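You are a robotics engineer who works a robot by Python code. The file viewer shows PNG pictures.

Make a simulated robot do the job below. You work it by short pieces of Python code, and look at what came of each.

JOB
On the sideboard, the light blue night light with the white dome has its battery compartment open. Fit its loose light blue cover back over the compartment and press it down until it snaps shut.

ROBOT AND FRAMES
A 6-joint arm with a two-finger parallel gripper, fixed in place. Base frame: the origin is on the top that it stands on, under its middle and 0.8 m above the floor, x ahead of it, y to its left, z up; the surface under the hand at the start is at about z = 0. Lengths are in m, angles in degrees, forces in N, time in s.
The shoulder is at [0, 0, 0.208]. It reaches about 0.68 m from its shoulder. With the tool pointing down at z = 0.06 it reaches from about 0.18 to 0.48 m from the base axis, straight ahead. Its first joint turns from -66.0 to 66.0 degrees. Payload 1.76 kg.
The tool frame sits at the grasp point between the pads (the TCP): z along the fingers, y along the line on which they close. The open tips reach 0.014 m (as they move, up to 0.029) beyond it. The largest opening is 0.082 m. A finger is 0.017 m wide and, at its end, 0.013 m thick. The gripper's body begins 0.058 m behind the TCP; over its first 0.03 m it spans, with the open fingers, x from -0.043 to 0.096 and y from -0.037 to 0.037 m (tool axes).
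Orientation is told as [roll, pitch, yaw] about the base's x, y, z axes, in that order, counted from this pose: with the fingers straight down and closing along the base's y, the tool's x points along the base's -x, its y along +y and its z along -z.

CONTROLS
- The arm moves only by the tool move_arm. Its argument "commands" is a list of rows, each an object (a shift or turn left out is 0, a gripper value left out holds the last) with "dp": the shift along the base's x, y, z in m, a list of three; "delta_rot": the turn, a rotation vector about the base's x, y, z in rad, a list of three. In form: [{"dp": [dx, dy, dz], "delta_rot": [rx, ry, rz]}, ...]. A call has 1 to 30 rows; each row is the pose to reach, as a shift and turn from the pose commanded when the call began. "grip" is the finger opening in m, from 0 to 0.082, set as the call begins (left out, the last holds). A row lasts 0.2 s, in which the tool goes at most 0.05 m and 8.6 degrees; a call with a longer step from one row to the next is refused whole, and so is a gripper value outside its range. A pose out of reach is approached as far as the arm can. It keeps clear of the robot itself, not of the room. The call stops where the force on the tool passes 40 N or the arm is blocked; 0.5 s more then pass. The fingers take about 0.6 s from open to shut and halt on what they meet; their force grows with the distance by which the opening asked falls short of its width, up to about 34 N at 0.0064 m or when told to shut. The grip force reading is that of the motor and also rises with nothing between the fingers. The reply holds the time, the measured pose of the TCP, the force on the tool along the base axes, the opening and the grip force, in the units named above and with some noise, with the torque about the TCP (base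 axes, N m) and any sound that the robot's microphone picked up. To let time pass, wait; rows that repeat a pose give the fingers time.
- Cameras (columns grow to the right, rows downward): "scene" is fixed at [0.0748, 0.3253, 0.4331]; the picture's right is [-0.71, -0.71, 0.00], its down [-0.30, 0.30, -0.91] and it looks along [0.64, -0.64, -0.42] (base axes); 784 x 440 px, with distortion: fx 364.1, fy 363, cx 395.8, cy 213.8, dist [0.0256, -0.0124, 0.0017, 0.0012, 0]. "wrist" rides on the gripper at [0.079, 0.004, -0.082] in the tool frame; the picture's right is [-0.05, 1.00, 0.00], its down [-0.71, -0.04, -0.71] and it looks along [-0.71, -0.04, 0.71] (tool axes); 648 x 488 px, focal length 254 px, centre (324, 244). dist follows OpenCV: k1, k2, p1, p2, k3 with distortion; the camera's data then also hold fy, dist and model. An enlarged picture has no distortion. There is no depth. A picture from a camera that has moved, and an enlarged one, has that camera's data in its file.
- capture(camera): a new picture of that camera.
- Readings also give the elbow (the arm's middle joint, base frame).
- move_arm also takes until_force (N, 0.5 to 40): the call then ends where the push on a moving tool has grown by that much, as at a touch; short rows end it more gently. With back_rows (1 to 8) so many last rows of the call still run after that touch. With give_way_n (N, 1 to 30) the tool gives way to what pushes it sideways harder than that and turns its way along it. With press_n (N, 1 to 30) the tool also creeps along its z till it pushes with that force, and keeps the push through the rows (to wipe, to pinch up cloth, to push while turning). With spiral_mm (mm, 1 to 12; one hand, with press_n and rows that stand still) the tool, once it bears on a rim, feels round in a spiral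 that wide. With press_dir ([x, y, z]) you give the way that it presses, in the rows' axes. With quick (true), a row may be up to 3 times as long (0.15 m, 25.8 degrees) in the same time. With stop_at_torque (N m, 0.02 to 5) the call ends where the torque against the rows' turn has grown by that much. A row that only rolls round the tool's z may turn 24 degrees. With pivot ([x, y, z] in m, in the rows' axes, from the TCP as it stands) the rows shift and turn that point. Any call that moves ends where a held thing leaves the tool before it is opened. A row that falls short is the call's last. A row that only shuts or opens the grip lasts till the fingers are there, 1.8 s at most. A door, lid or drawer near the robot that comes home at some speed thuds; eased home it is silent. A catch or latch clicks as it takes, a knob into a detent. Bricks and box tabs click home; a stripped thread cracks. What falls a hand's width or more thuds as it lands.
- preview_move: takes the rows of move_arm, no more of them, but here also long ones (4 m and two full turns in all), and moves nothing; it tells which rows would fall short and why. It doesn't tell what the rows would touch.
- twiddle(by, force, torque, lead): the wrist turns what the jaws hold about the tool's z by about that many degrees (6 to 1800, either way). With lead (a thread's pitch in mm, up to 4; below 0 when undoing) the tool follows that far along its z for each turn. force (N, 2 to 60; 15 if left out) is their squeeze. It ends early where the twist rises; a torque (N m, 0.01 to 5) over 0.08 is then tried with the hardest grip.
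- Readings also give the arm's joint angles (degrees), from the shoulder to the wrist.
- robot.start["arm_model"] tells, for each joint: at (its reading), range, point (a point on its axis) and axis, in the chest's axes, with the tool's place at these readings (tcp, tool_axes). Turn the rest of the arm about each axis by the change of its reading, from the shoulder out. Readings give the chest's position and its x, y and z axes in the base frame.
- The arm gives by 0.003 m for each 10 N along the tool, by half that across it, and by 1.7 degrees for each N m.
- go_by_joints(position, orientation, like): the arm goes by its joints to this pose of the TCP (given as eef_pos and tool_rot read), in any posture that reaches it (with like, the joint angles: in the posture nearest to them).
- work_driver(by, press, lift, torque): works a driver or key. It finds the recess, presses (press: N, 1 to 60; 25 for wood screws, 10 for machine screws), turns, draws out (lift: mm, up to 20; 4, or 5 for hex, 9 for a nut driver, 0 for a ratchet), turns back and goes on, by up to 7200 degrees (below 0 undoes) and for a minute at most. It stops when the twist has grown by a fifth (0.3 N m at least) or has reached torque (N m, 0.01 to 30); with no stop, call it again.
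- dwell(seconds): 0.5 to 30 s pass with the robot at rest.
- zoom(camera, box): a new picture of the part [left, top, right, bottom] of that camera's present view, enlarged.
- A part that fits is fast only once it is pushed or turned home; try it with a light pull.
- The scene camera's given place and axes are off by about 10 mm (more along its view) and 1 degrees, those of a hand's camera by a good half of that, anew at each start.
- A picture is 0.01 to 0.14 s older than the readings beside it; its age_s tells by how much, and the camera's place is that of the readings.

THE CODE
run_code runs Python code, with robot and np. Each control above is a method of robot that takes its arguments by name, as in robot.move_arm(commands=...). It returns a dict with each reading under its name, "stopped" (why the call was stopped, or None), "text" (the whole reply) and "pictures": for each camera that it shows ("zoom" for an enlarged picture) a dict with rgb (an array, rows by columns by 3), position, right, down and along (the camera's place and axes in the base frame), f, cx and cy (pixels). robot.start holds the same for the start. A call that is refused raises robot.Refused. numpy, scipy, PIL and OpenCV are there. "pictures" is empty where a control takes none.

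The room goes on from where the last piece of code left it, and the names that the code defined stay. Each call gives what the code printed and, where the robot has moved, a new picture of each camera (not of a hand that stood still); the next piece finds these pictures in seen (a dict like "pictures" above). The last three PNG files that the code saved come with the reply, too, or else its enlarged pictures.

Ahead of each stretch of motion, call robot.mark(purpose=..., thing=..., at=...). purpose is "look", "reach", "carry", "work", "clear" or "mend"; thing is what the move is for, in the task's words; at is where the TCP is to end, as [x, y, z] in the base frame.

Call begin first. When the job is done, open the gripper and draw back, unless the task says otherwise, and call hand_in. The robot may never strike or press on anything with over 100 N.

Request:
begin()

```text
The code runs in /workdir/runs/start0.
time: 0.0
eef_pos: [0.295, -0.0346, 0.2967]
tool_rot: [0.1, -0.1, 0.0]
contact_force: [0.4, 0.0, -0.5]
torque: [-0.02, -0.06, 0.0]
gripper_width: 0.0815
gripper_force: 0.0
joint angles: [6.6, 6.9, 0.0, 75.6, 0.4, 97.5, -7.0]
elbow: [0.0503, -0.0092, 0.435]
chest position: [0.0007, -0.0014, 0.2088]
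chest axes: [[1.0, 0.0, 0.0], [0.0, 1.0, 0.0], [0.0, 0.0, 1.0]]
at 0 s; pictures: scene, wrist
```

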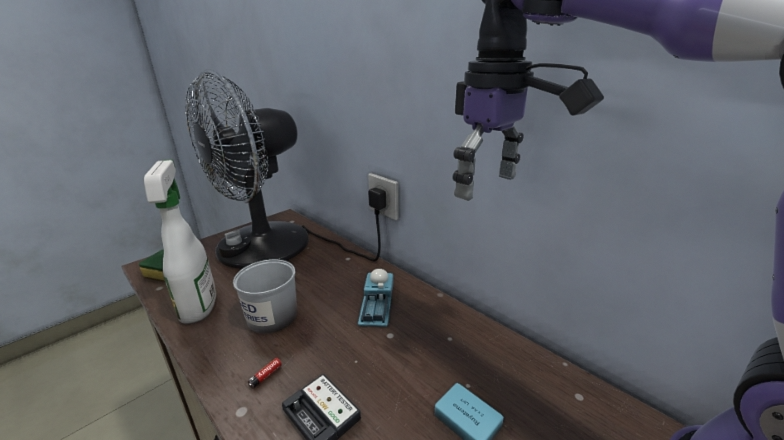

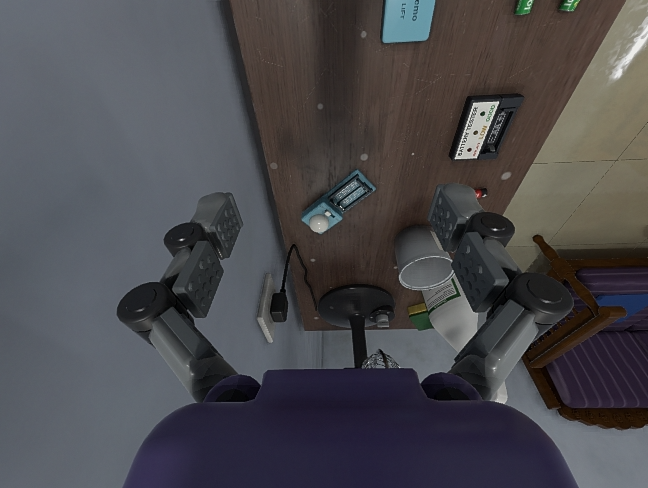

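```python
from PIL import Image
import json
print({k:(v if k!='pictures' else None) for k,v in robot.start.items() if k!='text'})
for c,p in robot.start['pictures'].items():
    print(c,{k:v for k,v in p.items() if k!='rgb'})
r=robot.zoom(camera='scene',box=[330,255,430,335]); Image.fromarray(r['pictures']['zoom']['rgb']).save('a.png')
print({k:v for k,v in r['pictures']['zoom'].items() if k!='rgb'}, r['pictures']['zoom']['rgb'].shape)
r=robot.zoom(camera='wrist',box=[290,155,390,245]); Image.fromarray(r['pictures']['zoom']['rgb']).save('b.png')
r=robot.zoom(camera='scene',box=[410,360,530,440]); Image.fromarray(r['pictures']['zoom']['rgb']).save('c.png')
```

```text
{'stopped': None, 'time': 0.0, 'eef_pos': [0.295, -0.0346, 0.2967], 'tool_rot': [0.1, -0.1, 0.0], 'contact_force': [0.4, 0.0, -0.5], 'torque': [-0.02, -0.06, 0.0], 'gripper_width': 0.0815, 'gripper_force': 0.0, 'joint angles': [6.6, 6.9, 0.0, 75.6, 0.4, 97.5, -7.0], 'elbow': [0.0503, -0.0092, 0.435], 'chest position': [0.0007, -0.0014, 0.2088], 'chest axes': [[1.0, 0.0, 0.0], [0.0, 1.0, 0.0], [0.0, 0.0, 1.0]], 'pictures': None, 'arm_model': {'at': [6.62, 6.9, 0.0, 75.59, 0.35, 97.47, -6.97], 'range': [[-64.0, 64.0], [-84.0, 118.0], [0.0, 0.0], [2.0, 147.0], [-84.0, 84.0], [-115.0, 115.0], [-172.0, 172.0]], 'point': [[0.0, 0.0, -0.108], [0.0, 0.0, 0.0], [0.0082, -0.001, 0.0686], [0.0519, -0.006, 0.2258], [0.2437, -0.0283, 0.2762], [0.2945, -0.0345, 0.283], [0.2945, -0.0344, 0.222]], 'axis': [[0.0, 0.0, -1.0], [0.1152, 0.9933, 0.0], [0.0, 0.0, 0.0], [0.1152, 0.9933, 0.0], [0.1299, -0.0151, -0.9914], [0.1213, 0.9926, 0.0008], [0.001, 0.0007, -1.0]], 'slides': [False, False, False, False, False, False, False], 'tcp': [0.2946, -0.0343, 0.0886], 'tool_axes': [[-1.0, -0.0001, -0.001], [-0.0001, 1.0, 0.0007], [0.001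, 0.0007, -1.0]]}}
scene {'position': array([0.0748, 0.3253, 0.4331]), 'right': array([-0.7068, -0.7074,  0.    ]), 'down': array([-0.2999,  0.2997, -0.9057]), 'along': array([ 0.6407, -0.6401, -0.424 ]), 'f': 364.1, 'cx': 395.8, 'cy': 213.8, 'fy': 363.0, 'dist': array([ 0.0256, -0.0124,  0.0017,  0.0012,  0.    ]), 'model': 'radial', 'age_s': 0.04}
wrist {'position': array([ 0.2162, -0.0307,  0.3782]), 'right': array([0.0528, 0.9986, 0.0014]), 'down': array([ 0.705 , -0.0383,  0.7081]), 'along': array([ 0.7072, -0.0364, -0.706 ]), 'f': 254.5, 'cx': 324.0, 'cy': 244.0, 'age_s': 0.024}
{'position': array([0.0748, 0.3253, 0.4331]), 'right': array([-0.7068, -0.7074,  0.    ]), 'down': array([-0.2999,  0.2997, -0.9057]), 'along': array([ 0.6407, -0.6401, -0.424 ]), 'f': 2024.2, 'cx': 479.7, 'cy': -229.6, 'age_s': 0.04} (443, 784, 3)
at 0 s; pictures: a.png, b.png, c.png
```

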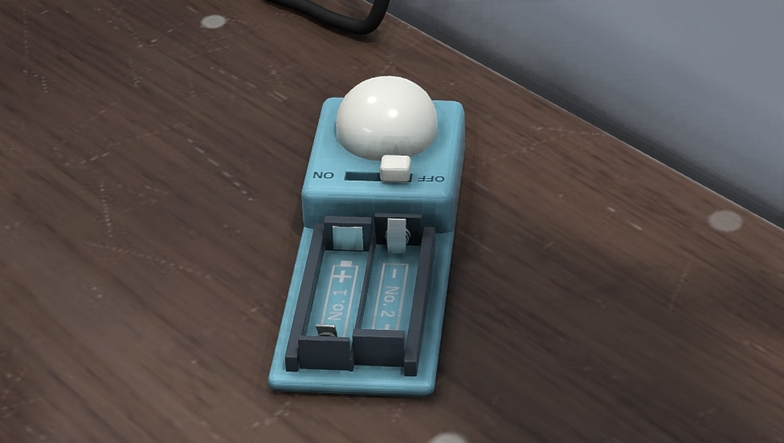

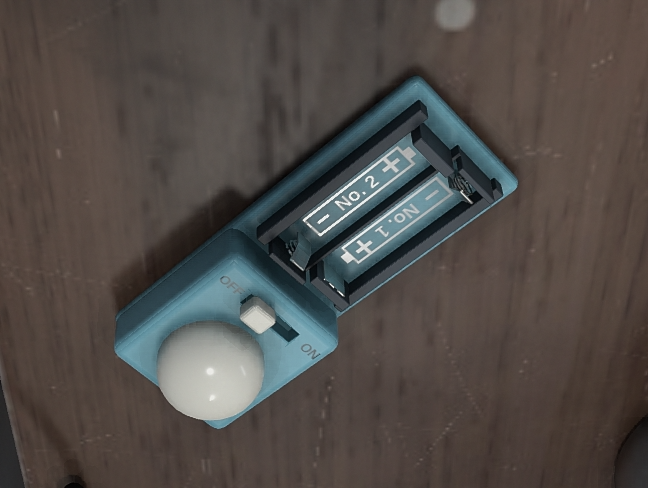

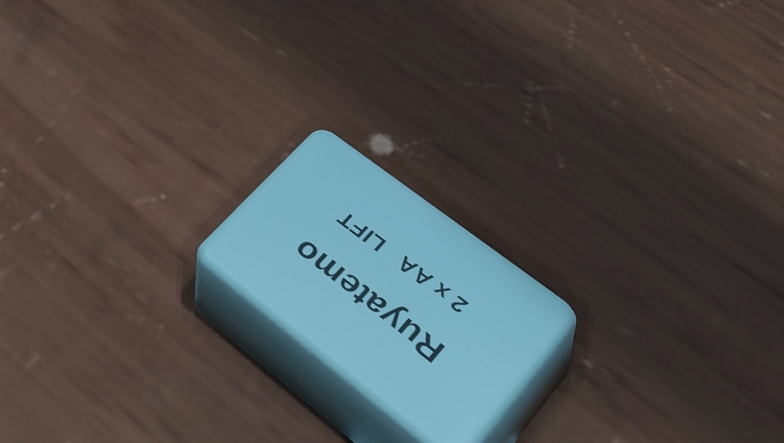

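```python
import cv2
Z={}
def zoom(name,cam,box):
    r=robot.zoom(camera=cam,box=box); p=r['pictures']['zoom']; Z[name]=p
    Image.fromarray(p['rgb']).save(name+'.png'); print(name,p['rgb'].shape,p['f'],p['cx'],p['cy'])
    return p
def ray(p,u,v):
    if 'dist' in p and p['dist'] is not None:
        K=np.array([[p['f'],0,p['cx']],[0,p.get('fy',p['f']),p['cy']],[0,0,1]])
        x,y=cv2.undistortPoints(np.array([[[u,v]]],float),K,np.array(p['dist']))[0,0]
    else:
        x=(u-p['cx'])/p['f']; y=(v-p['cy'])/p['f']
    d=np.array(p['along'])+x*np.array(p['right'])+y*np.array(p['down'])
    return np.array(p['position']),d/np.linalg.norm(d)
def onz(p,u,v,z):
    o,d=ray(p,u,v); return o+d*(z-o[2])/d[2]
def proj(p,X):
    X=np.atleast_2d(X)-np.array(p['position'])
    x=X@np.array(p['right']);y=X@np.array(p['down']);z=X@np.array(p['along'])
    return np.c_[p['cx']+p['f']*x/z,p['cy']+p['f']*y/z]
def tri(obs):
    A=np.zeros((3,3));b=np.zeros(3)
    for p,u,v in obs:
        o,d=ray(p,u,v);M=np.eye(3)-np.outer(d,d);A+=M;b+=M@o
    X=np.linalg.solve(A,b)
    return X,[np.linalg.norm(np.cross(X-ray(p,u,v)[0],ray(p,u,v)[1])) for p,u,v in obs]
zoom('s_nl','scene',[315,258,445,332])
zoom('w_nl','wrist',[285,160,393,241])
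zoom('w_cv','wrist',[355,0,463,81])
```

```text
s_nl (443, 784, 3) 2186.1 487.0 -265.7
w_nl (488, 648, 3) 1527.0 234.0 505.0
w_cv (488, 648, 3) 1527.0 -186.0 1464.0
at 0 s; pictures: s_nl.png, w_nl.png, w_cv.png
```

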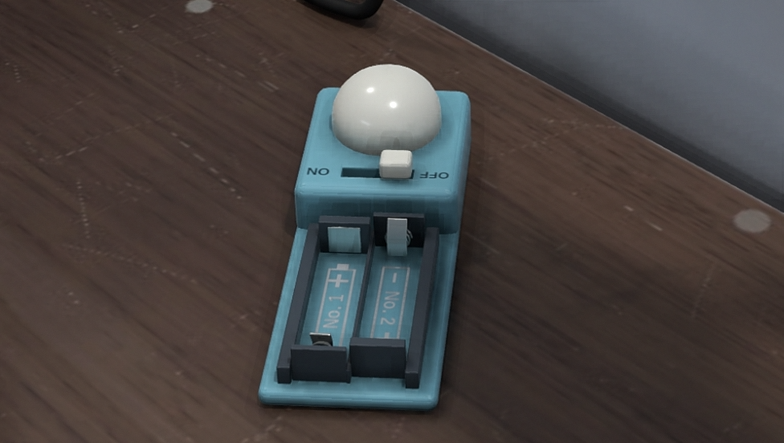

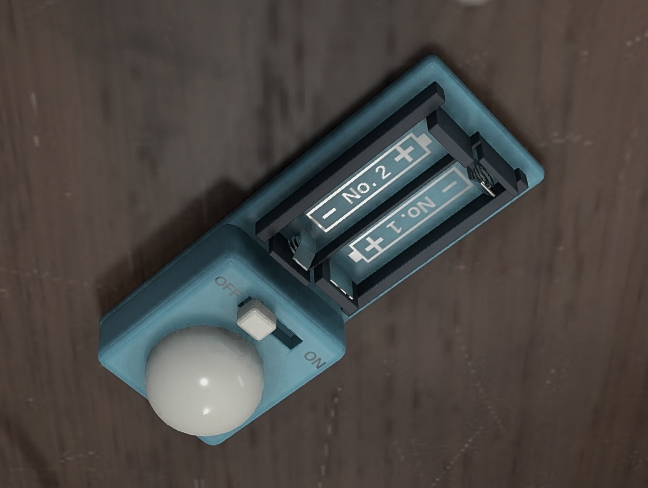

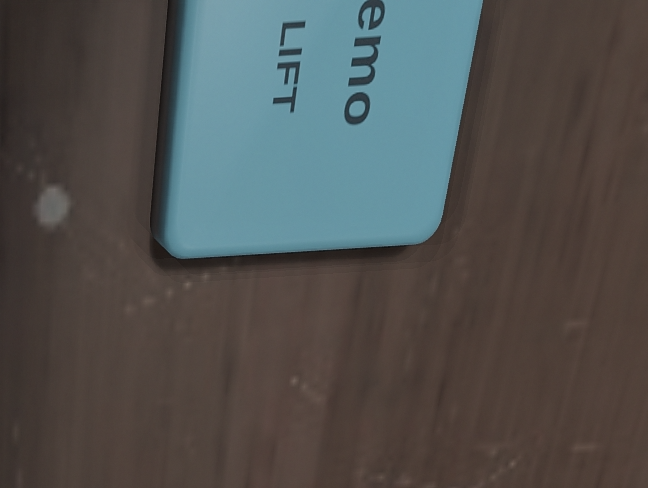

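```python
zoom('s_cv','scene',[405,366,535,440])
zoom('w_wide','wrist',[240,0,560,240])
zoom('s_wide','scene',[230,230,600,440])
```

```text
s_cv (443, 784, 3) 2203.2 -52.0 -914.2
w_wide (488, 648, 3) 515.4 170.1 494.1
s_wide (443, 784, 3) 774.6 352.5 -34.0
at 0 s; pictures: s_cv.png, w_wide.png, s_wide.png
```

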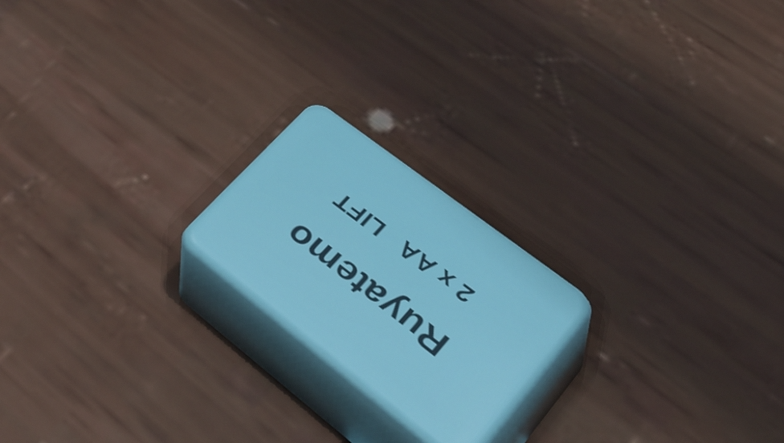

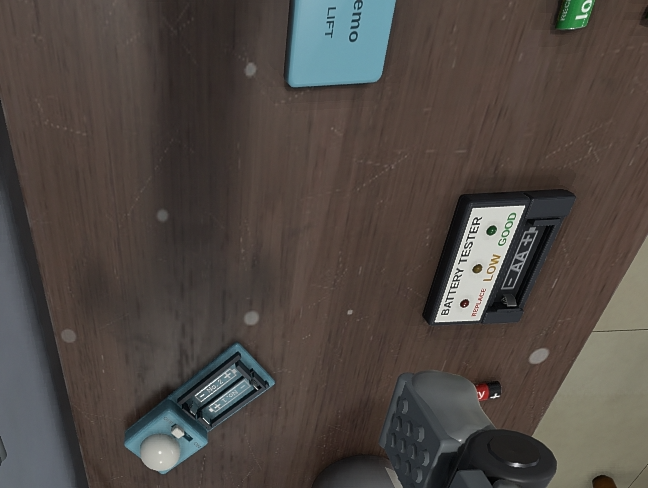

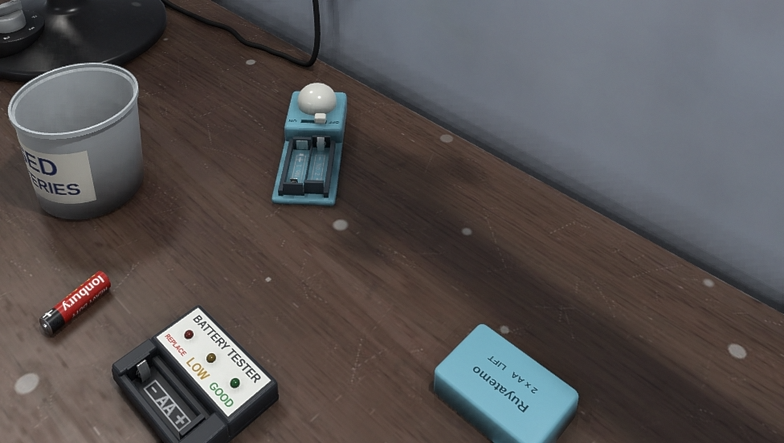

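```python
np.set_printoptions(precision=4,suppress=True)
S=Z['s_wide'];W=Z['w_wide']
pairs=[((341,225),(251,318)),((467,231),(162,215)),((446,138),(69,336)),((504,329),(250,70)),((27,383),(538,356)),((268,279),(349,312))]
for s,w in pairs:
    print(onz(S,*s,0),onz(W,*w,0),tri([(S,*s),(W,*w)]))
print('night light')
S=Z['s_nl'];W=Z['w_nl']
for n,s,w in [('plate near ON',(260,398),(545,177)),('plate near OFF',(439,402),(434,54)),('head ON',(296,194),(346,345)),('head OFF',(460,199),(230,250)),('far ON',(320,87),(213,447)),('far OFF',(469,92),(98,355)),('switch',(396,157),(257,323))]:
    print(n,tri([(S,*s),(W,*w)]))
print('cover')
S=Z['s_cv'];W=Z['w_cv']
for n,s,w in [('c1',(315,100),(170,260)),('c2',(178,237),(438,243)),('o',(301,235),(357,108)),('T',(338,201),(284,110))]:
    print(n,tri([(S,*s),(W,*w)]))
```

```text
[0.4031 0.0099 0.    ] [ 0.4056  0.0225 -0.    ] (array([0.3958, 0.0197, 0.0139]), [np.float64(0.0026705235202544794), np.float64(0.0026705235202545805)])
[ 0.3307 -0.0537  0.    ] [ 0.3289 -0.0416  0.    ] (array([ 0.3237, -0.0415,  0.0138]), [np.float64(0.0010725134596819895), np.float64(0.0010725134596819925)])
[ 0.4135 -0.1312 -0.    ] [ 0.413 -0.121 -0.   ] (array([ 0.4052, -0.1183,  0.0124]), [np.float64(0.0012461683986980227), np.float64(0.0012461683986980633)])
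[ 0.2595 -0.0004  0.    ] [0.2559 0.0133 0.    ] (array([0.2537, 0.0113, 0.0153]), [np.float64(0.0006635065954988551), np.float64(0.0006635065954988035)])
[0.4436 0.2391 0.    ] [0.4512 0.2596 0.    ] (array([0.4347, 0.2429, 0.0177]), [np.float64(0.004781739793865307), np.float64(0.004781739793865199)])
[ 0.4019  0.0831 -0.    ] [0.4047 0.0974 0.    ] (array([0.3942, 0.0912, 0.0148]), [np.float64(0.0028994825530329464), np.float64(0.002899482553033018)])
night light
plate near ON (array([0.4501, 0.0418, 0.0175]), [np.float64(0.003697578194060242), np.float64(0.0036975781940601885)])
plate near OFF (array([0.4118, 0.01  , 0.0191]), [np.float64(0.0026995537548085225), np.float64(0.0026995537548084323)])
head ON (array([ 0.497 , -0.013 ,  0.0306]), [np.float64(0.002428707961902987), np.float64(0.002428707961903053)])
head OFF (array([ 0.46 , -0.045,  0.032]), [np.float64(0.0031116741918863007), np.float64(0.0031116741918863033)])
far ON (array([ 0.5333, -0.054 ,  0.0322]), [np.float64(0.002765893199998335), np.float64(0.0027658931999982777)])
far OFF (array([ 0.4957, -0.0851,  0.0327]), [np.float64(0.0020195623802737317), np.float64(0.0020195623802737464)])
switch (array([ 0.4801, -0.0384,  0.0399]), [np.float64(0.00255237582564864), np.float64(0.002552375825648705)])
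cover
c1 (array([0.2595, 0.0306, 0.033 ]), [np.float64(0.0015109474041907643), np.float64(0.0015109474041907077)])
c2 (array([0.2592, 0.0776, 0.0338]), [np.float64(0.0017914581518372026), np.float64(0.0017914581518371925)])
o (array([0.241 , 0.0598, 0.0342]), [np.float64(0.0010635151014909516), np.float64(0.001063515101490881)])
T (array([0.2406, 0.0477, 0.0335]), [np.float64(0.0010851052382309751), np.float64(0.0010851052382310914)])
at 0 s; pictures: none, as the robot has not moved
```

```python
from scipy.spatial.transform import Rotation as Rot
S=Z['s_cv'];W=Z['w_cv']
for z in (0.019,):
    print('wrist',onz(W,170,260,z),onz(W,438,243,z),onz(W,185,0,z),onz(W,483,0,z))
    print('scene',onz(S,315,100,z),onz(S,178,237,z),onz(S,596,303,z))
print(onz(S,181,300,0))
R0=np.diag([-1.,1,-1])
def Rtool(rpy): return Rot.from_euler('xyz',rpy,degrees=True).as_matrix()@R0
cmd_p=np.array(robot.start['eef_pos']); cmd_R=Rot.from_euler('xyz',[0,0,0],degrees=True)
def row(p,R): return {'dp':list(map(float,np.array(p)-cmd_p)),'delta_rot':list(map(float,(R*cmd_R.inv()).as_rotvec()))}
def yawR(y): return Rot.from_euler('z',y,degrees=True)
print(robot.preview_move(commands=[row([0.222,0.056,0.13],yawR(0)),row([0.222,0.056,0.03],yawR(0)),row([0.222,0.056,0.09],yawR(0)),row([0.46,0.0,0.09],yawR(-49)),row([0.46,0.0,0.035],yawR(-49)),row([0.47,-0.01,0.035],yawR(-49)),row([0.47,-0.01,0.12],yawR(-49))])['text'])
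zoom('s_tab','scene',[455,405,515,440])
zoom('s_grip','scene',[420,110,560,210])
```

```text
wrist [0.2627 0.0337 0.019 ] [0.2628 0.0829 0.019 ] [0.2276 0.0323 0.019 ] [0.2303 0.0829 0.019 ]
scene [0.2643 0.02   0.019 ] [0.2641 0.0681 0.019 ] [0.1945 0.0195 0.019 ]
[0.2628 0.0674 0.    ]
every row is in reach
s_tab (443, 784, 3) 4662.3 -736.6 -2427.3
s_grip (443, 784, 3) 1610.0 -22.3 460.0
at 0 s; pictures: scene, wrist, s_tab.png, s_grip.png
```

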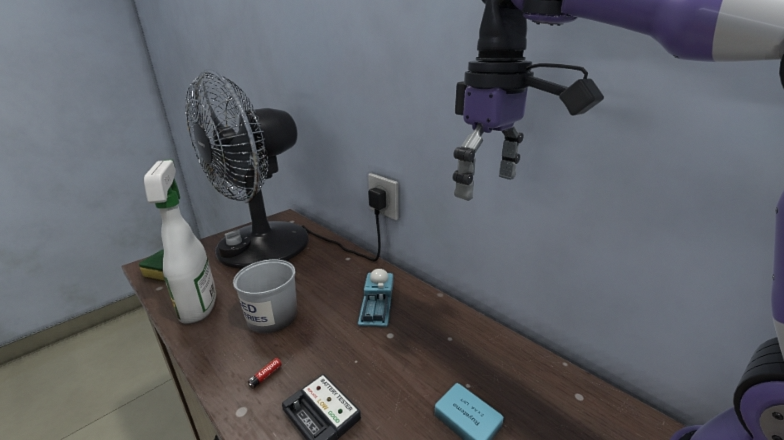

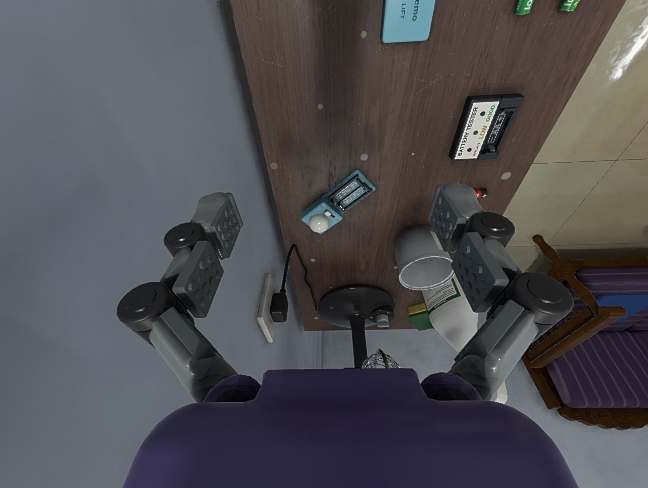

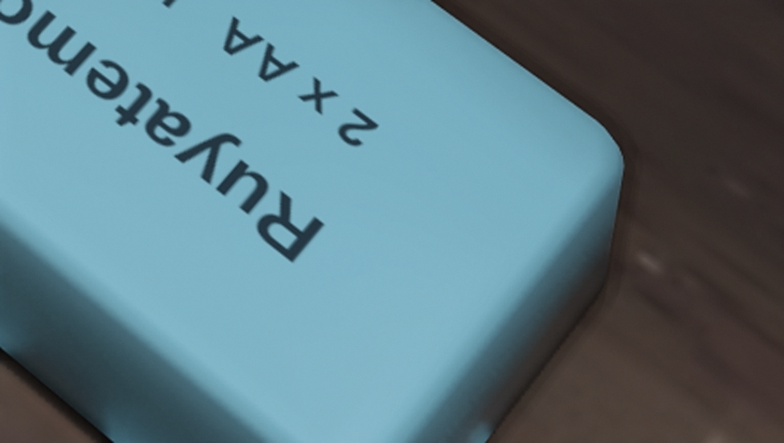

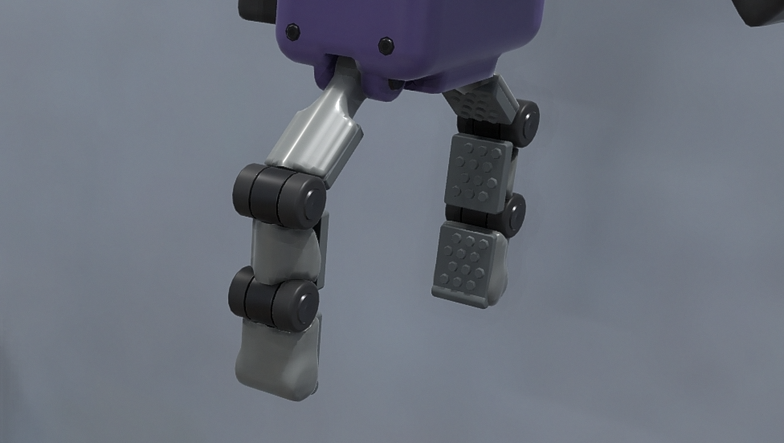

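```python
LOG=[]
def path_rows(pts,Rs,n):
    # smooth path through waypoints (first = current), eased in and out
    from scipy.interpolate import CubicSpline, PchipInterpolator
    from scipy.spatial.transform import Slerp
    pts=np.array(pts,float)
    d=np.r_[0,np.cumsum(np.maximum(np.linalg.norm(np.diff(pts,axis=0),axis=1),1e-4))]; d/=d[-1]
    f=PchipInterpolator(d,pts); sl=Slerp(d,Rot.concatenate(Rs))
    t=np.arange(1,n+1)/n; s=np.clip(0.5-0.5*np.cos(np.pi*t),0,1)
    return [row(f(x),sl(x)) for x in s]
def go(pts,Rs,n,**kw):
    global cmd_p,cmd_R
    rows=path_rows([cmd_p]+list(pts),[cmd_R]+list(Rs),n)
    r=robot.move_arm(commands=rows,**kw)
    print(r['text'])
    if r['stopped'] is None:
        cmd_p=np.array(pts[-1],float); cmd_R=Rs[-1]
    else:
        cmd_p=np.array(r['eef_pos']); cmd_R=Rot.from_euler('xyz',r['tool_rot'],degrees=True)
    LOG.append(r)
    return r
V={}
def snap(name):
    a=robot.capture(camera='wrist'); b=robot.capture(camera='scene')
    V[name]={'wrist':a['pictures']['wrist'],'scene':b['pictures']['scene'],'r':{k:v for k,v in a.items() if k!='pictures'}}
    print(name,{k:v for k,v in a.items() if k not in('pictures','text')})
    print({k:v for k,v in V[name]['wrist'].items() if k!='rgb'})
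snap('v0')
zoom('v0_a','wrist',[230,0,446,162]); zoom('v0_b','wrist',[250,110,466,272]); zoom('v0_c','wrist',[400,60,616,222])
import os
for n in ('v0_a','v0_b','v0_c'): os.remove(n+'.png')
robot.mark(purpose='reach',thing='light blue cover',at=[0.227,0.054,0.03])
r=go([[0.227,0.054,0.115]],[yawR(0)],9,grip=0.074)
snap('v1')
```

```text
v0 {'stopped': None, 'taken': ''}
{'position': array([ 0.2162, -0.0307,  0.3782]), 'right': array([0.0528, 0.9986, 0.0014]), 'down': array([ 0.705 , -0.0383,  0.7081]), 'along': array([ 0.7072, -0.0364, -0.706 ]), 'f': 254.5, 'cx': 324.0, 'cy': 244.0, 'age_s': 0.024}
v0_a (488, 648, 3) 763.5 282.0 732.0
v0_b (488, 648, 3) 763.5 222.0 403.0
v0_c (488, 648, 3) 763.5 -228.0 553.0
time: 2.2
eef_pos: [0.2262, 0.0551, 0.1145]
tool_rot: [0.1, 0.0, 0.0]
contact_force: [-0.7, 0.3, -1.2]
torque: [0.01, 0.03, 0.02]
gripper_width: 0.0734
gripper_force: 0.0
joint angles: [-13.7, -1.7, 0.0, 128.5, 0.1, 53.2, 13.7]
elbow: [0.0154, 0.0026, 0.4389]
joints allow a turn about the tool's z of: [150.0, -180.0]
chest position: [0.0007, -0.0014, 0.2088]
chest axes: [[1.0, 0.0, 0.0], [0.0, 1.0, 0.0], [0.0, 0.0, 1.0]]
v1 {'stopped': None, 'taken': ''}
{'position': array([0.1485, 0.0586, 0.1968]), 'right': array([ 0.0527,  0.9986, -0.0004]), 'down': array([ 0.7054, -0.037 ,  0.7078]), 'along': array([ 0.7068, -0.0376, -0.7064]), 'f': 254.5, 'cx': 324.0, 'cy': 244.0, 'age_s': 0.02}
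at 2 s; pictures: scene, wrist, 017_zoom.png, 018_zoom.png, 019_zoom.png
```

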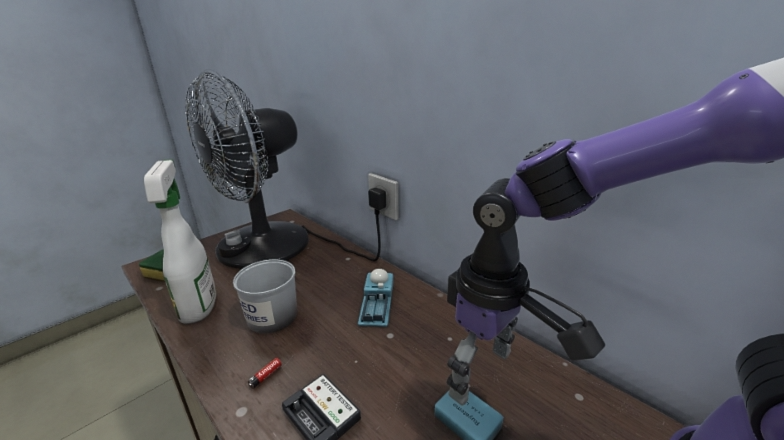

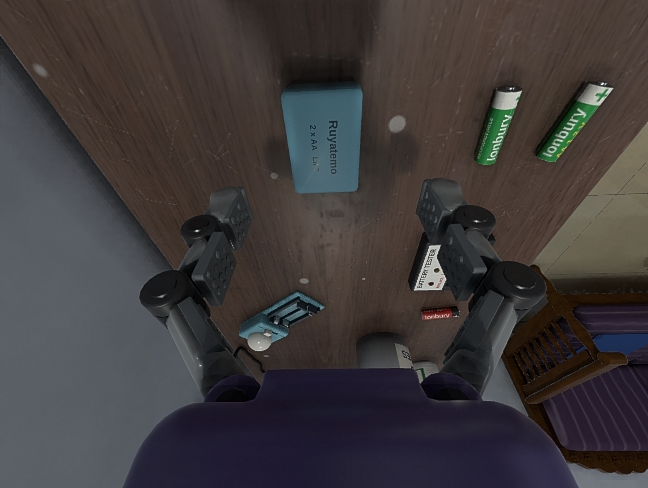

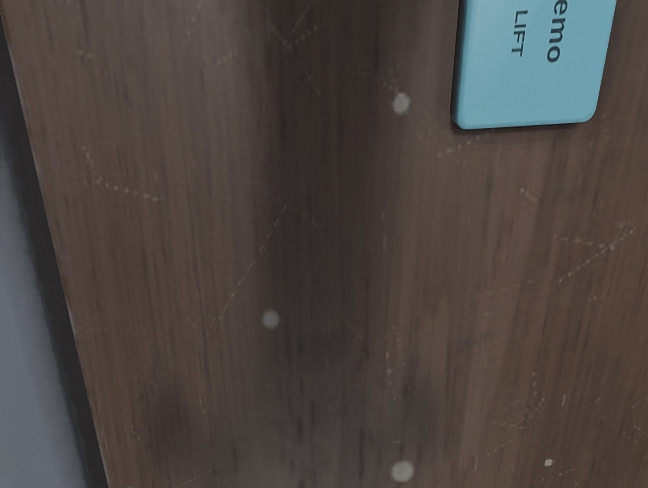

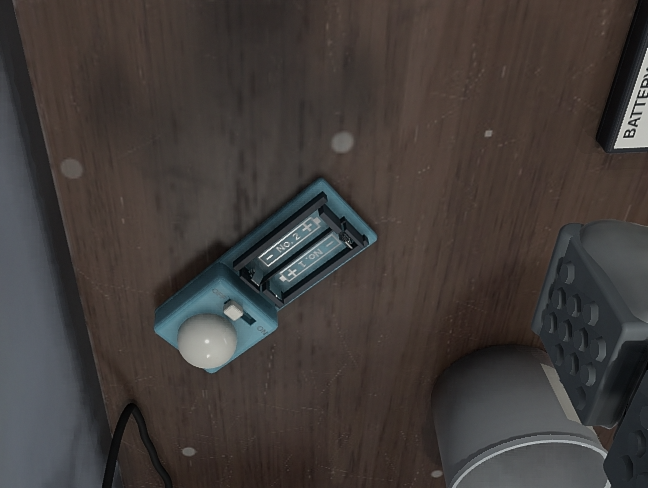

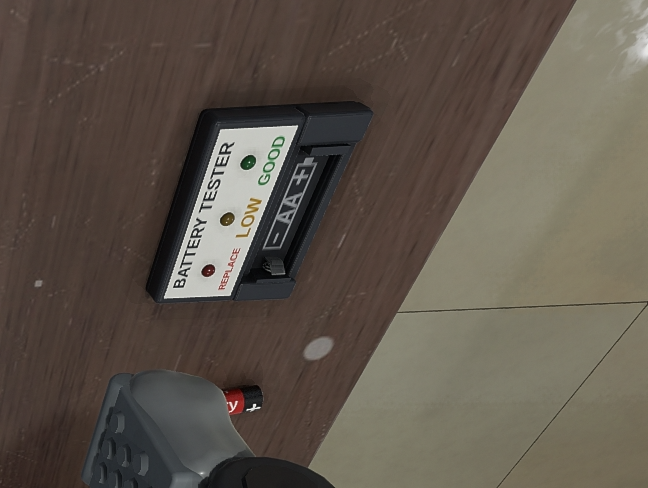

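```python
zoom('v1_cv','wrist',[240,75,402,197]); zoom('v1_nl','wrist',[225,272,333,353]); zoom('v1_a','wrist',[240,150,456,312])
```

```text
v1_cv (488, 648, 3) 1018.0 336.0 676.0
v1_nl (488, 648, 3) 1527.0 594.0 -167.0
v1_a (488, 648, 3) 763.5 252.0 283.0
at 2 s; pictures: v1_cv.png, v1_nl.png, v1_a.png
```

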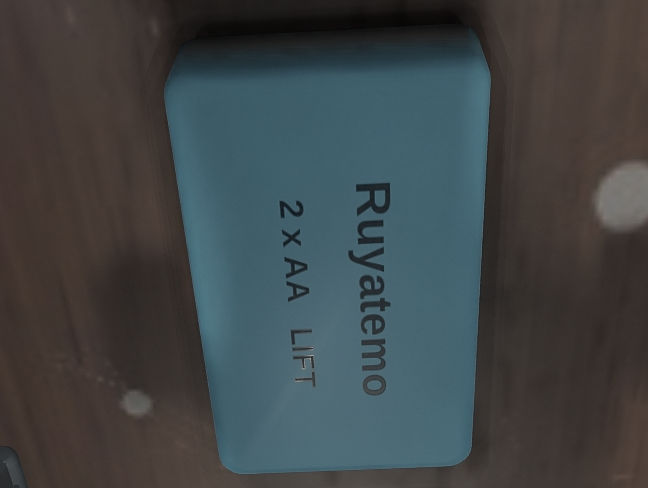

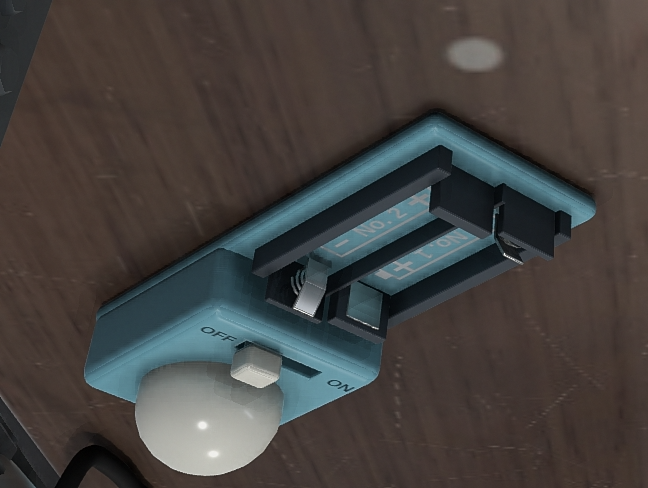

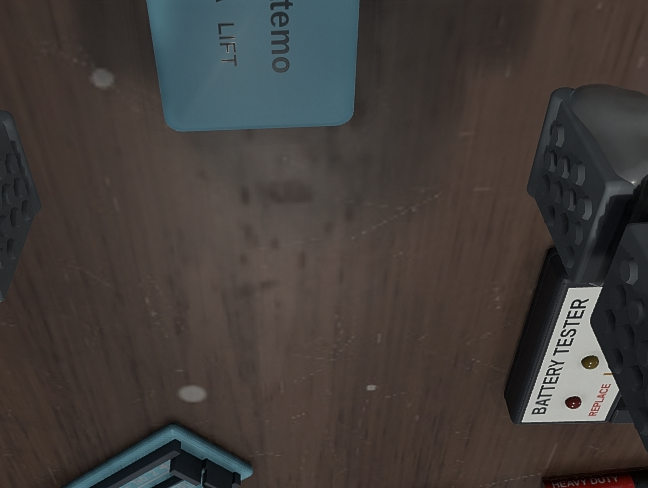

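```python
zoom('v1_sg','scene',[410,320,550,420]); zoom('v1_fl','wrist',[180,175,288,256]); zoom('v1_fr','wrist',[400,170,508,251])
```

```text
v1_sg (443, 784, 3) 1626.0 19.4 -471.4
v1_fl (488, 648, 3) 1527.0 864.0 415.0
v1_fr (488, 648, 3) 1527.0 -456.0 445.0
at 2 s; pictures: v1_sg.png, v1_fl.png, v1_fr.png
```

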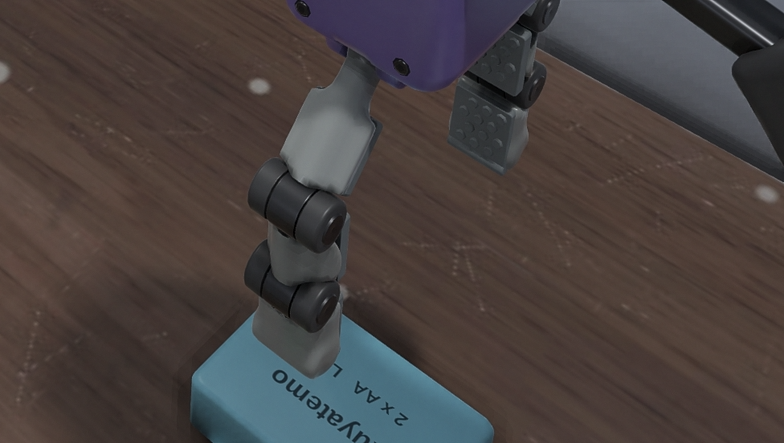

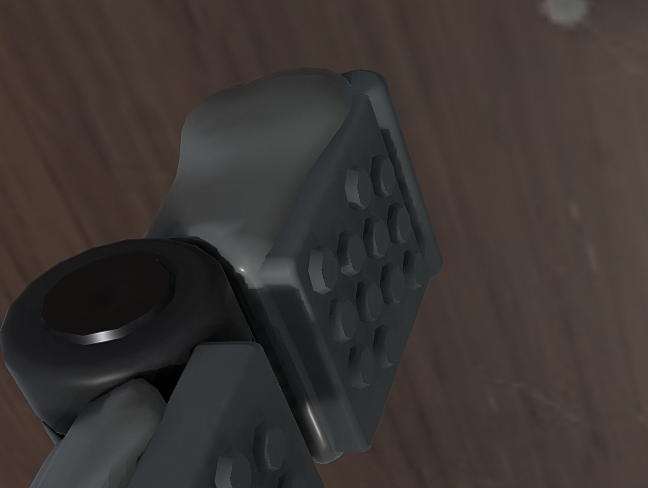

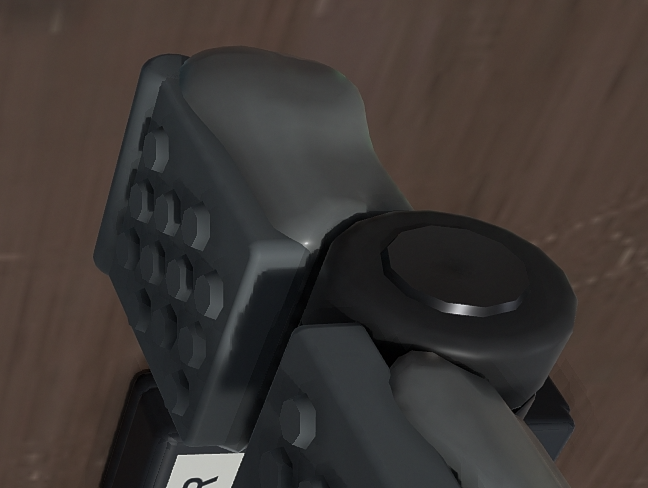

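```python
from scipy.optimize import least_squares
def blob(p,u,v,rad):
    g=p['rgb'].astype(float).mean(2); x0,x1,y0,y1=max(int(u-rad),0),int(u+rad)+1,max(int(v-rad),0),int(v+rad)+1
    s=cv2.GaussianBlur(g,(0,0),1.0)[y0:y1,x0:x1]; bg=np.median(np.r_[s[0],s[-1],s[:,0],s[:,-1]]); m=(s>(bg+s.max())/2).astype(np.uint8)
    n,lab,st,c=cv2.connectedComponentsWithStats(m); k=1+np.argmax(st[1:,4])
    return (c[k][0]+x0,c[k][1]+y0)
OBS=[] # (point name, picture, kind, u, v, sigma px)
def ob(n,pic,u,v,s=1.5,rad=0):
    p=Z[pic] if isinstance(pic,str) else pic
    if rad: u,v=blob(p,u,v,rad)
    OBS.append((n,p,'s' if abs(p['position'][1]-0.3253)<1e-3 and abs(p['position'][2]-0.4331)<1e-3 else 'w',u,v,s,pic if isinstance(pic,str) else '-'))
# spots on the top
ob('tA','s_wide',341,225,.7,12); ob('tA','v0_b',342,142,.7,20); ob('tA','v1_nl',474,54,1.5,40); ob('tA','v1_sg',259,87,1.5,20)
ob('tB','s_wide',467,231,.7,10); ob('tB','v0_a',270,319,.7,16)
ob('tC','s_wide',446,138,.7,12); ob('tC','v0_b',71,168,.7,18)
ob('tD','s_cv',380,120,2,22); ob('tD','w_cv',52,206,2,30); ob('tD','v1_cv',136,403,1.5,24)
ob('tE','s_wide',27,383,.7,20); ob('tE','v0_c',318,348,.7,24)
ob('tF','s_wide',268,279,.7,6); ob('tF','v0_b',488,133,.7,8); ob('tF','v1_a',371,388,.7,9)
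ob('tG','s_wide',250,62,.7,10); ob('tG','v0_b',188,452,.7,12)
ob('tH','s_wide',737,351,.7,16); ob('tH',V['v1']['wrist'],40,70,.7,13)
# letters and lamps
ob('o','s_cv',301,235,2); ob('o','w_cv',357,108,2); ob('o','v1_cv',374,385,1.5)
ob('lg','s_wide',235,383,1); ob('lg','v0_c',248,162,1)
ob('ly','s_wide',211,358,1); ob('ly','v0_c',227,219,1); ob('ly','v1_a',589,362,1)
ob('lr','s_wide',188,334,1); ob('lr','v0_c',208,270,1); ob('lr','v1_a',573,402,1)
ob('p1','s_nl',343,278,2); ob('p1','w_nl',373,246,2); ob('p1','v1_nl',401,268,2)
ob('sw','s_nl',396,157,2.5); ob('sw','w_nl',257,323,2.5); ob('sw','v1_nl',255,374,3)
ob('Oon','s_nl',324,171,2); ob('Oon','w_nl',310,356,2); ob('Oon','v1_nl',335,385,2)
ob('Ooff','s_nl',443,176,2); ob('Ooff','w_nl',221,282,2); ob('Ooff','v1_nl',208,330,2)
# the wrist camera in the tool frame
w0=V['v1']['wrist']; Rt1=Rtool(LOG[-1]['tool_rot']); 
Rc=np.c_[w0['right'],w0['down'],w0['along']]
Rc_t=Rt1.T@Rc; pc_t=np.array([0.079,0.004,-0.082]); print(Rc_t, Rt1.T@(w0['position']-LOG[-1]['eef_pos']))
def corr(p,kind,q):
    R=np.c_[p['right'],p['down'],p['along']]; U,_,Vt=np.linalg.svd(R); R=U@Vt
    c=q[:6] if kind=='w' else q[6:12]
    R2=R@Rot.from_rotvec(c[3:]).as_matrix(); o=np.array(p['position'])+R@c[:3]
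    d=dict(p); d.update(position=o,right=R2[:,0],down=R2[:,1],along=R2[:,2]); return d
def toolcam(p):
    d=dict(p); d.update(position=pc_t,right=Rc_t[:,0],down=Rc_t[:,1],along=Rc_t[:,2]); return d
FING=[('v1_fl',-1,1,381,76),('v1_fl',-1,-1,441,270),('v1_fr',1,1,143,64),('v1_fr',1,-1,94,262)]
def solve(verbose=True):
    names=sorted({o[0] for o in OBS}); X0=[]
    for n in names: X0.append(tri([(o[1],o[3],o[4]) for o in OBS if o[0]==n])[0])
    def res(x,split=False):
        q=x[:12]; f=x[12:15]; X=x[15:].reshape(-1,3); out=[]
        for n,p,k,u,v,s,_ in OBS: out+=list((proj(corr(p,k,q),X[names.index(n)])[0]-(u,v))/s)
        for pic,sy,sx,u,v in FING: out+=list((proj(corr(toolcam(Z[pic]),'w',q),[sx*f[0],sy*f[1],f[2]])[0]-(u,v))/4)
        out+=[(f[0]-0.0085)/0.001,(f[1]-0.0367)/0.001,(f[2]-0.017)/0.003]
        for i,n in enumerate(names):
            if n[0]=='t': out.append(X[i,2]/0.0005)
        out+=list(q[:3]/0.004)+list(q[3:6]/0.008)+list(q[6:9]/0.008)+list(q[9:]/0.012)
        return np.array(out)
    s=least_squares(res,np.r_[np.zeros(12),0.0085,0.0367,0.017,np.ravel(X0)],x_scale=0.001,loss='soft_l1',f_scale=2)
    cov=np.linalg.inv(s.jac.T@s.jac)
    if verbose:
        print('q',s.x[:15]); print('sd',np.sqrt(np.diag(cov))[:15]); print('cost',s.cost)
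        for i,n in enumerate(names): print(n,s.x[15+3*i:18+3*i],[(o[6],np.round(s.fun[2*j:2*j+2],1).tolist()) for j,o in enumerate(OBS) if o[0]==n])
        print(s.fun[2*len(OBS):2*len(OBS)+2*len(FING)+3])
    return s.x[:12]
Q=solve()
```

```text
[[-0.0527 -0.7054 -0.7068]
 [ 0.9986 -0.0358 -0.0388]
 [ 0.0021 -0.7079  0.7063]] [ 0.0777  0.0036 -0.0823]
q [-0.0023  0.0034  0.0138 -0.0088 -0.0094 -0.0046 -0.0093 -0.004  -0.0009
  0.0022 -0.0018  0.0125  0.0087  0.0376  0.0174]
sd [0.0005 0.0011 0.0011 0.0025 0.0041 0.0018 0.0027 0.002  0.0016 0.003
 0.0048 0.0032 0.0003 0.0008 0.002 ]
cost 608.1946469002778
Ooff [ 0.4925 -0.0553  0.0225] [('s_nl', [0.2, -0.7]), ('w_nl', [-0.2, -0.1]), ('v1_nl', [0.5, -0.3])]
Oon [ 0.5206 -0.0304  0.0233] [('s_nl', [0.1, -0.6]), ('w_nl', [0.3, 0.1]), ('v1_nl', [-0.0, -0.5])]
lg [0.3566 0.1618 0.0179] [('s_wide', [-0.4, -0.3]), ('v0_c', [-0.1, -0.3])]
lr [0.4052 0.1618 0.0178] [('s_wide', [-0.1, 0.4]), ('v0_c', [0.3, -0.0]), ('v1_a', [-0.4, 0.2])]
ly [0.3809 0.1618 0.0178] [('s_wide', [-0.5, -0.2]), ('v0_c', [-0.1, -0.5]), ('v1_a', [-0.1, 0.1])]
o [0.2577 0.0554 0.019 ] [('s_cv', [0.5, 1.0]), ('w_cv', [0.0, -0.0]), ('v1_cv', [-0.2, 0.8])]
p1 [ 0.4923 -0.0115  0.0079] [('s_nl', [-0.9, -0.2]), ('w_nl', [-0.2, -1.0]), ('v1_nl', [-0.3, 0.3])]
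sw [ 0.5033 -0.0456  0.0287] [('s_nl', [0.3, 0.3]), ('w_nl', [-0.1, 0.3]), ('v1_nl', [0.2, 0.1])]
tA [0.4175 0.0144 0.0001] [('s_wide', [1.4, 1.0]), ('v0_b', [-0.0, -0.4]), ('v1_nl', [-0.1, -0.4]), ('v1_sg', [-176.5, -8.7])]
tB [ 0.3424 -0.0486  0.0001] [('s_wide', [1.4, 1.2]), ('v0_a', [0.1, 0.8])]
tC [ 0.4253 -0.1278  0.    ] [('s_wide', [1.4, 0.9]), ('v0_b', [0.3, 0.8])]
tD [0.2702 0.0056 0.0002] [('s_cv', [0.8, 1.2]), ('w_cv', [-0.4, 0.3]), ('v1_cv', [0.3, 0.5])]
tE [0.4616 0.2458 0.    ] [('s_wide', [-0.5, -0.5]), ('v0_c', [-0.1, -0.6])]
tF [ 0.4166  0.0881 -0.    ] [('s_wide', [-0.0, 0.6]), ('v0_b', [0.1, -0.0]), ('v1_a', [-0.3, 0.3])]
tG [ 0.6563 -0.0859 -0.0001] [('s_wide', [0.7, 0.3]), ('v0_b', [0.3, 0.5])]
tH [ 0.1644 -0.1066 -0.0003] [('s_wide', [-2.6, -40.3]), ('-', [0.4, -75.2])]
[-0.2262  0.6067  0.3837 -0.4739  0.1778 -0.3201 -0.3421  0.2998  0.2156
  0.8855  0.1171]
at 2 s; pictures: none, as the robot has not moved
```

```python
OBS=[o for o in OBS if not(o[0]=='tH') ]
OBS=[(('tB',)+o[1:] if (o[0]=='tA' and o[6]=='v1_sg') else o) for o in OBS]
Q=solve()
def C(n,q=None):
    p=Z[n] if isinstance(n,str) else n
    k='s' if abs(p['position'][1]-0.3253)<1e-3 and abs(p['position'][2]-0.4331)<1e-3 else 'w'
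    return corr(p,k,Q if q is None else q)
print(onz(C(V['v1']['wrist']),40,70,0),onz(C('s_wide'),737,351,0),onz(C('s_wide'),708,283,0))
def ortho(p,z,c,yaw,half=(0.07,0.045),res=0.0002):
    a=np.arange(-half[0],half[0],res); b=np.arange(half[1],-half[1],-res); A,B=np.meshgrid(a,b)
    cy,sy=np.cos(np.radians(yaw)),np.sin(np.radians(yaw))
    P=np.c_[(c[0]+A*cy-B*sy).ravel(),(c[1]+A*sy+B*cy).ravel(),np.full(A.size,z)]
    uv=proj(p,P).astype(np.float32)
    return cv2.remap(p['rgb'],uv[:,0].reshape(A.shape),uv[:,1].reshape(A.shape),cv2.INTER_CUBIC)
def grid(im,half=(0.07,0.045),res=0.0002,step=0.01):
    im=im.copy(); h,w=im.shape[:2]
    for a in np.arange(-10,11)*step:
        x=int(round((a+half[0])/res)); y=int(round((half[1]-a)/res))
        col=(255,60,60) if abs(a)<1e-9 else (255,255,0)
        if 0<=x<w: im[::3,x]=col
        if 0<=y<h: im[y,::3]=col
    return im
def gam(im,g=0.7): return (255*(im/255.)**g).astype(np.uint8)
ims=[grid(gam(ortho(C(n),0.019,(0.237,0.050),0))) for n in ('v1_cv','s_cv','w_cv')]
Image.fromarray(np.vstack(ims)).save('o1.png')
ims=[grid(gam(ortho(C(n),0.005,(0.48,-0.015),-49))) for n in ('w_nl','s_nl','v1_nl')]
Image.fromarray(np.vstack(ims)).save('o2.png')
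```

```text
q [-0.0028  0.0033  0.0141 -0.009  -0.0056 -0.0059 -0.009  -0.0059 -0.0029
 -0.0007 -0.0027  0.013   0.0087  0.0375  0.0175]
sd [0.0005 0.0011 0.0011 0.0024 0.0039 0.0017 0.0026 0.0019 0.0015 0.0029
 0.0046 0.003  0.0003 0.0008 0.0019]
cost 12.12944197685799
Ooff [ 0.4923 -0.0542  0.0226] [('s_nl', [-0.3, -0.7]), ('w_nl', [-0.2, -0.5]), ('v1_nl', [0.2, -0.1])]
Oon [ 0.5203 -0.0292  0.0234] [('s_nl', [-0.2, -0.6]), ('w_nl', [0.4, -0.2]), ('v1_nl', [-0.2, -0.3])]
lg [0.3563 0.1627 0.0176] [('s_wide', [-0.2, -0.2]), ('v0_c', [-0.1, -0.2])]
lr [0.4049 0.1627 0.0177] [('s_wide', [0.3, 0.3]), ('v0_c', [0.1, 0.3]), ('v1_a', [-0.1, 0.0])]
ly [0.3807 0.1626 0.0176] [('s_wide', [-0.1, -0.4]), ('v0_c', [-0.3, -0.1]), ('v1_a', [0.3, -0.2])]
o [0.2576 0.0557 0.0188] [('s_cv', [-0.2, -0.1]), ('w_cv', [-0.1, -0.1]), ('v1_cv', [0.0, -0.0])]
p1 [ 0.4921 -0.0103  0.0079] [('s_nl', [-1.2, -0.3]), ('w_nl', [-0.1, -1.3]), ('v1_nl', [-0.4, 0.3])]
sw [ 0.503  -0.0444  0.0287] [('s_nl', [-0.0, 0.3]), ('w_nl', [-0.1, -0.0]), ('v1_nl', [-0.0, 0.2])]
tA [ 0.4178  0.0152 -0.    ] [('s_wide', [0.5, 0.4]), ('v0_b', [0.0, 0.3]), ('v1_nl', [0.1, 0.1])]
tB [ 0.3425 -0.048   0.    ] [('v1_sg', [0.2, -0.2]), ('s_wide', [0.4, 0.5]), ('v0_a', [0.1, 0.4])]
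tC [ 0.4254 -0.1269  0.    ] [('s_wide', [0.4, 0.4]), ('v0_b', [0.1, 0.3])]
tD [0.2701 0.006  0.0001] [('s_cv', [-0.2, -0.1]), ('w_cv', [-0.3, -0.0]), ('v1_cv', [0.2, -0.2])]
tE [ 0.4613  0.2473 -0.0001] [('s_wide', [0.1, -0.0]), ('v0_c', [0.1, 0.1])]
tF [ 0.4164  0.0889 -0.    ] [('s_wide', [0.1, 0.3]), ('v0_b', [0.0, 0.0]), ('v1_a', [-0.0, 0.2])]
tG [ 0.656  -0.0843  0.    ] [('s_wide', [0.1, 0.3]), ('v0_b', [0.0, 0.2])]
[-0.1586  0.2956  0.2732 -0.6858  0.2884 -0.0431 -0.443   0.4987  0.1998
  0.8086  0.1539]
[ 0.1889 -0.1272  0.    ] [ 0.1538 -0.0846  0.    ] [ 0.1896 -0.1266 -0.    ]
at 2 s; pictures: o1.png, o2.png
```

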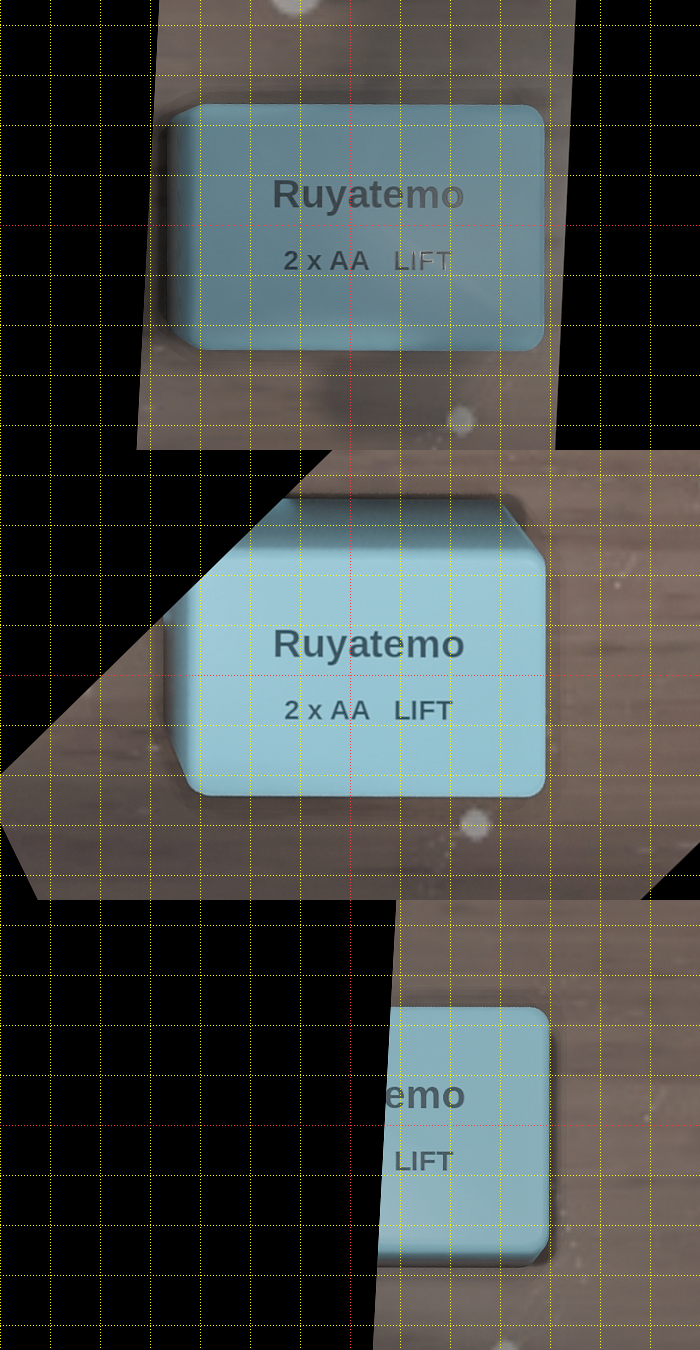

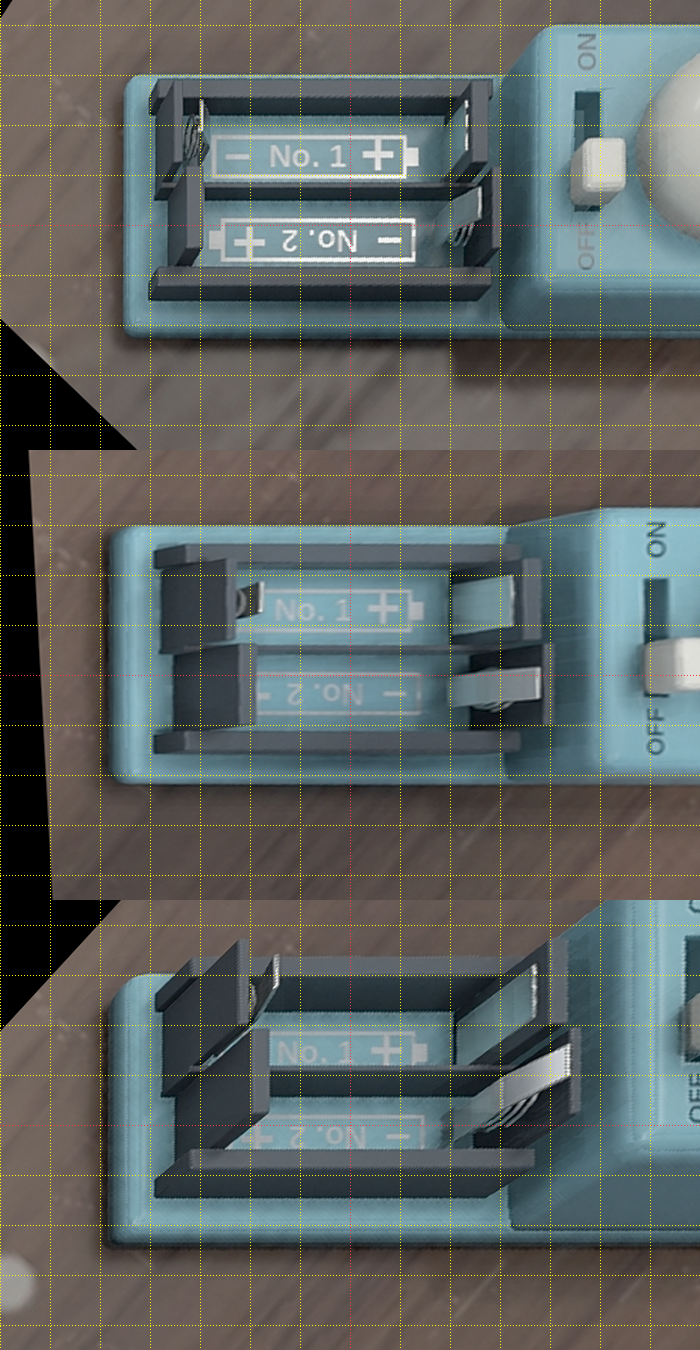

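```python
robot.mark(purpose='reach',thing='light blue cover',at=[0.2406,0.0495,0.031])
r=go([[0.2395,0.050,0.065],[0.2406,0.0495,0.031]],[yawR(0),yawR(0)],7,grip=0.066)
snap('v2')
zoom('v2_cv','wrist',[205,120,455,308]); zoom('v2_s','scene',[405,366,535,440])
```

```text
time: 3.9
eef_pos: [0.2398, 0.0499, 0.0298]
tool_rot: [0.1, 0.0, 0.0]
contact_force: [0.3, -0.7, 0.3]
torque: [0.02, 0.0, -0.03]
gripper_width: 0.0656
gripper_force: 0.1
joint angles: [-11.9, 16.5, 0.0, 130.8, 0.0, 32.7, 11.9]
elbow: [0.0905, 0.0183, 0.4217]
joints allow a turn about the tool's z of: [160.0, -180.0]
chest position: [0.0007, -0.0014, 0.2088]
chest axes: [[1.0, 0.0, 0.0], [0.0, 1.0, 0.0], [0.0, 0.0, 1.0]]
v2 {'stopped': None, 'taken': ''}
{'position': array([0.1605, 0.0538, 0.1123]), 'right': array([ 0.0528,  0.9986, -0.0009]), 'down': array([ 0.7063, -0.0367,  0.707 ]), 'along': array([ 0.7058, -0.038 , -0.7073]), 'f': 254.5, 'cx': 324.0, 'cy': 244.0, 'age_s': 0.028}
v2_cv (488, 648, 3) 659.7 308.4 321.8
v2_s (443, 784, 3) 2203.2 -52.0 -914.2
at 4 s; pictures: scene, wrist, v2_cv.png, v2_s.png
```

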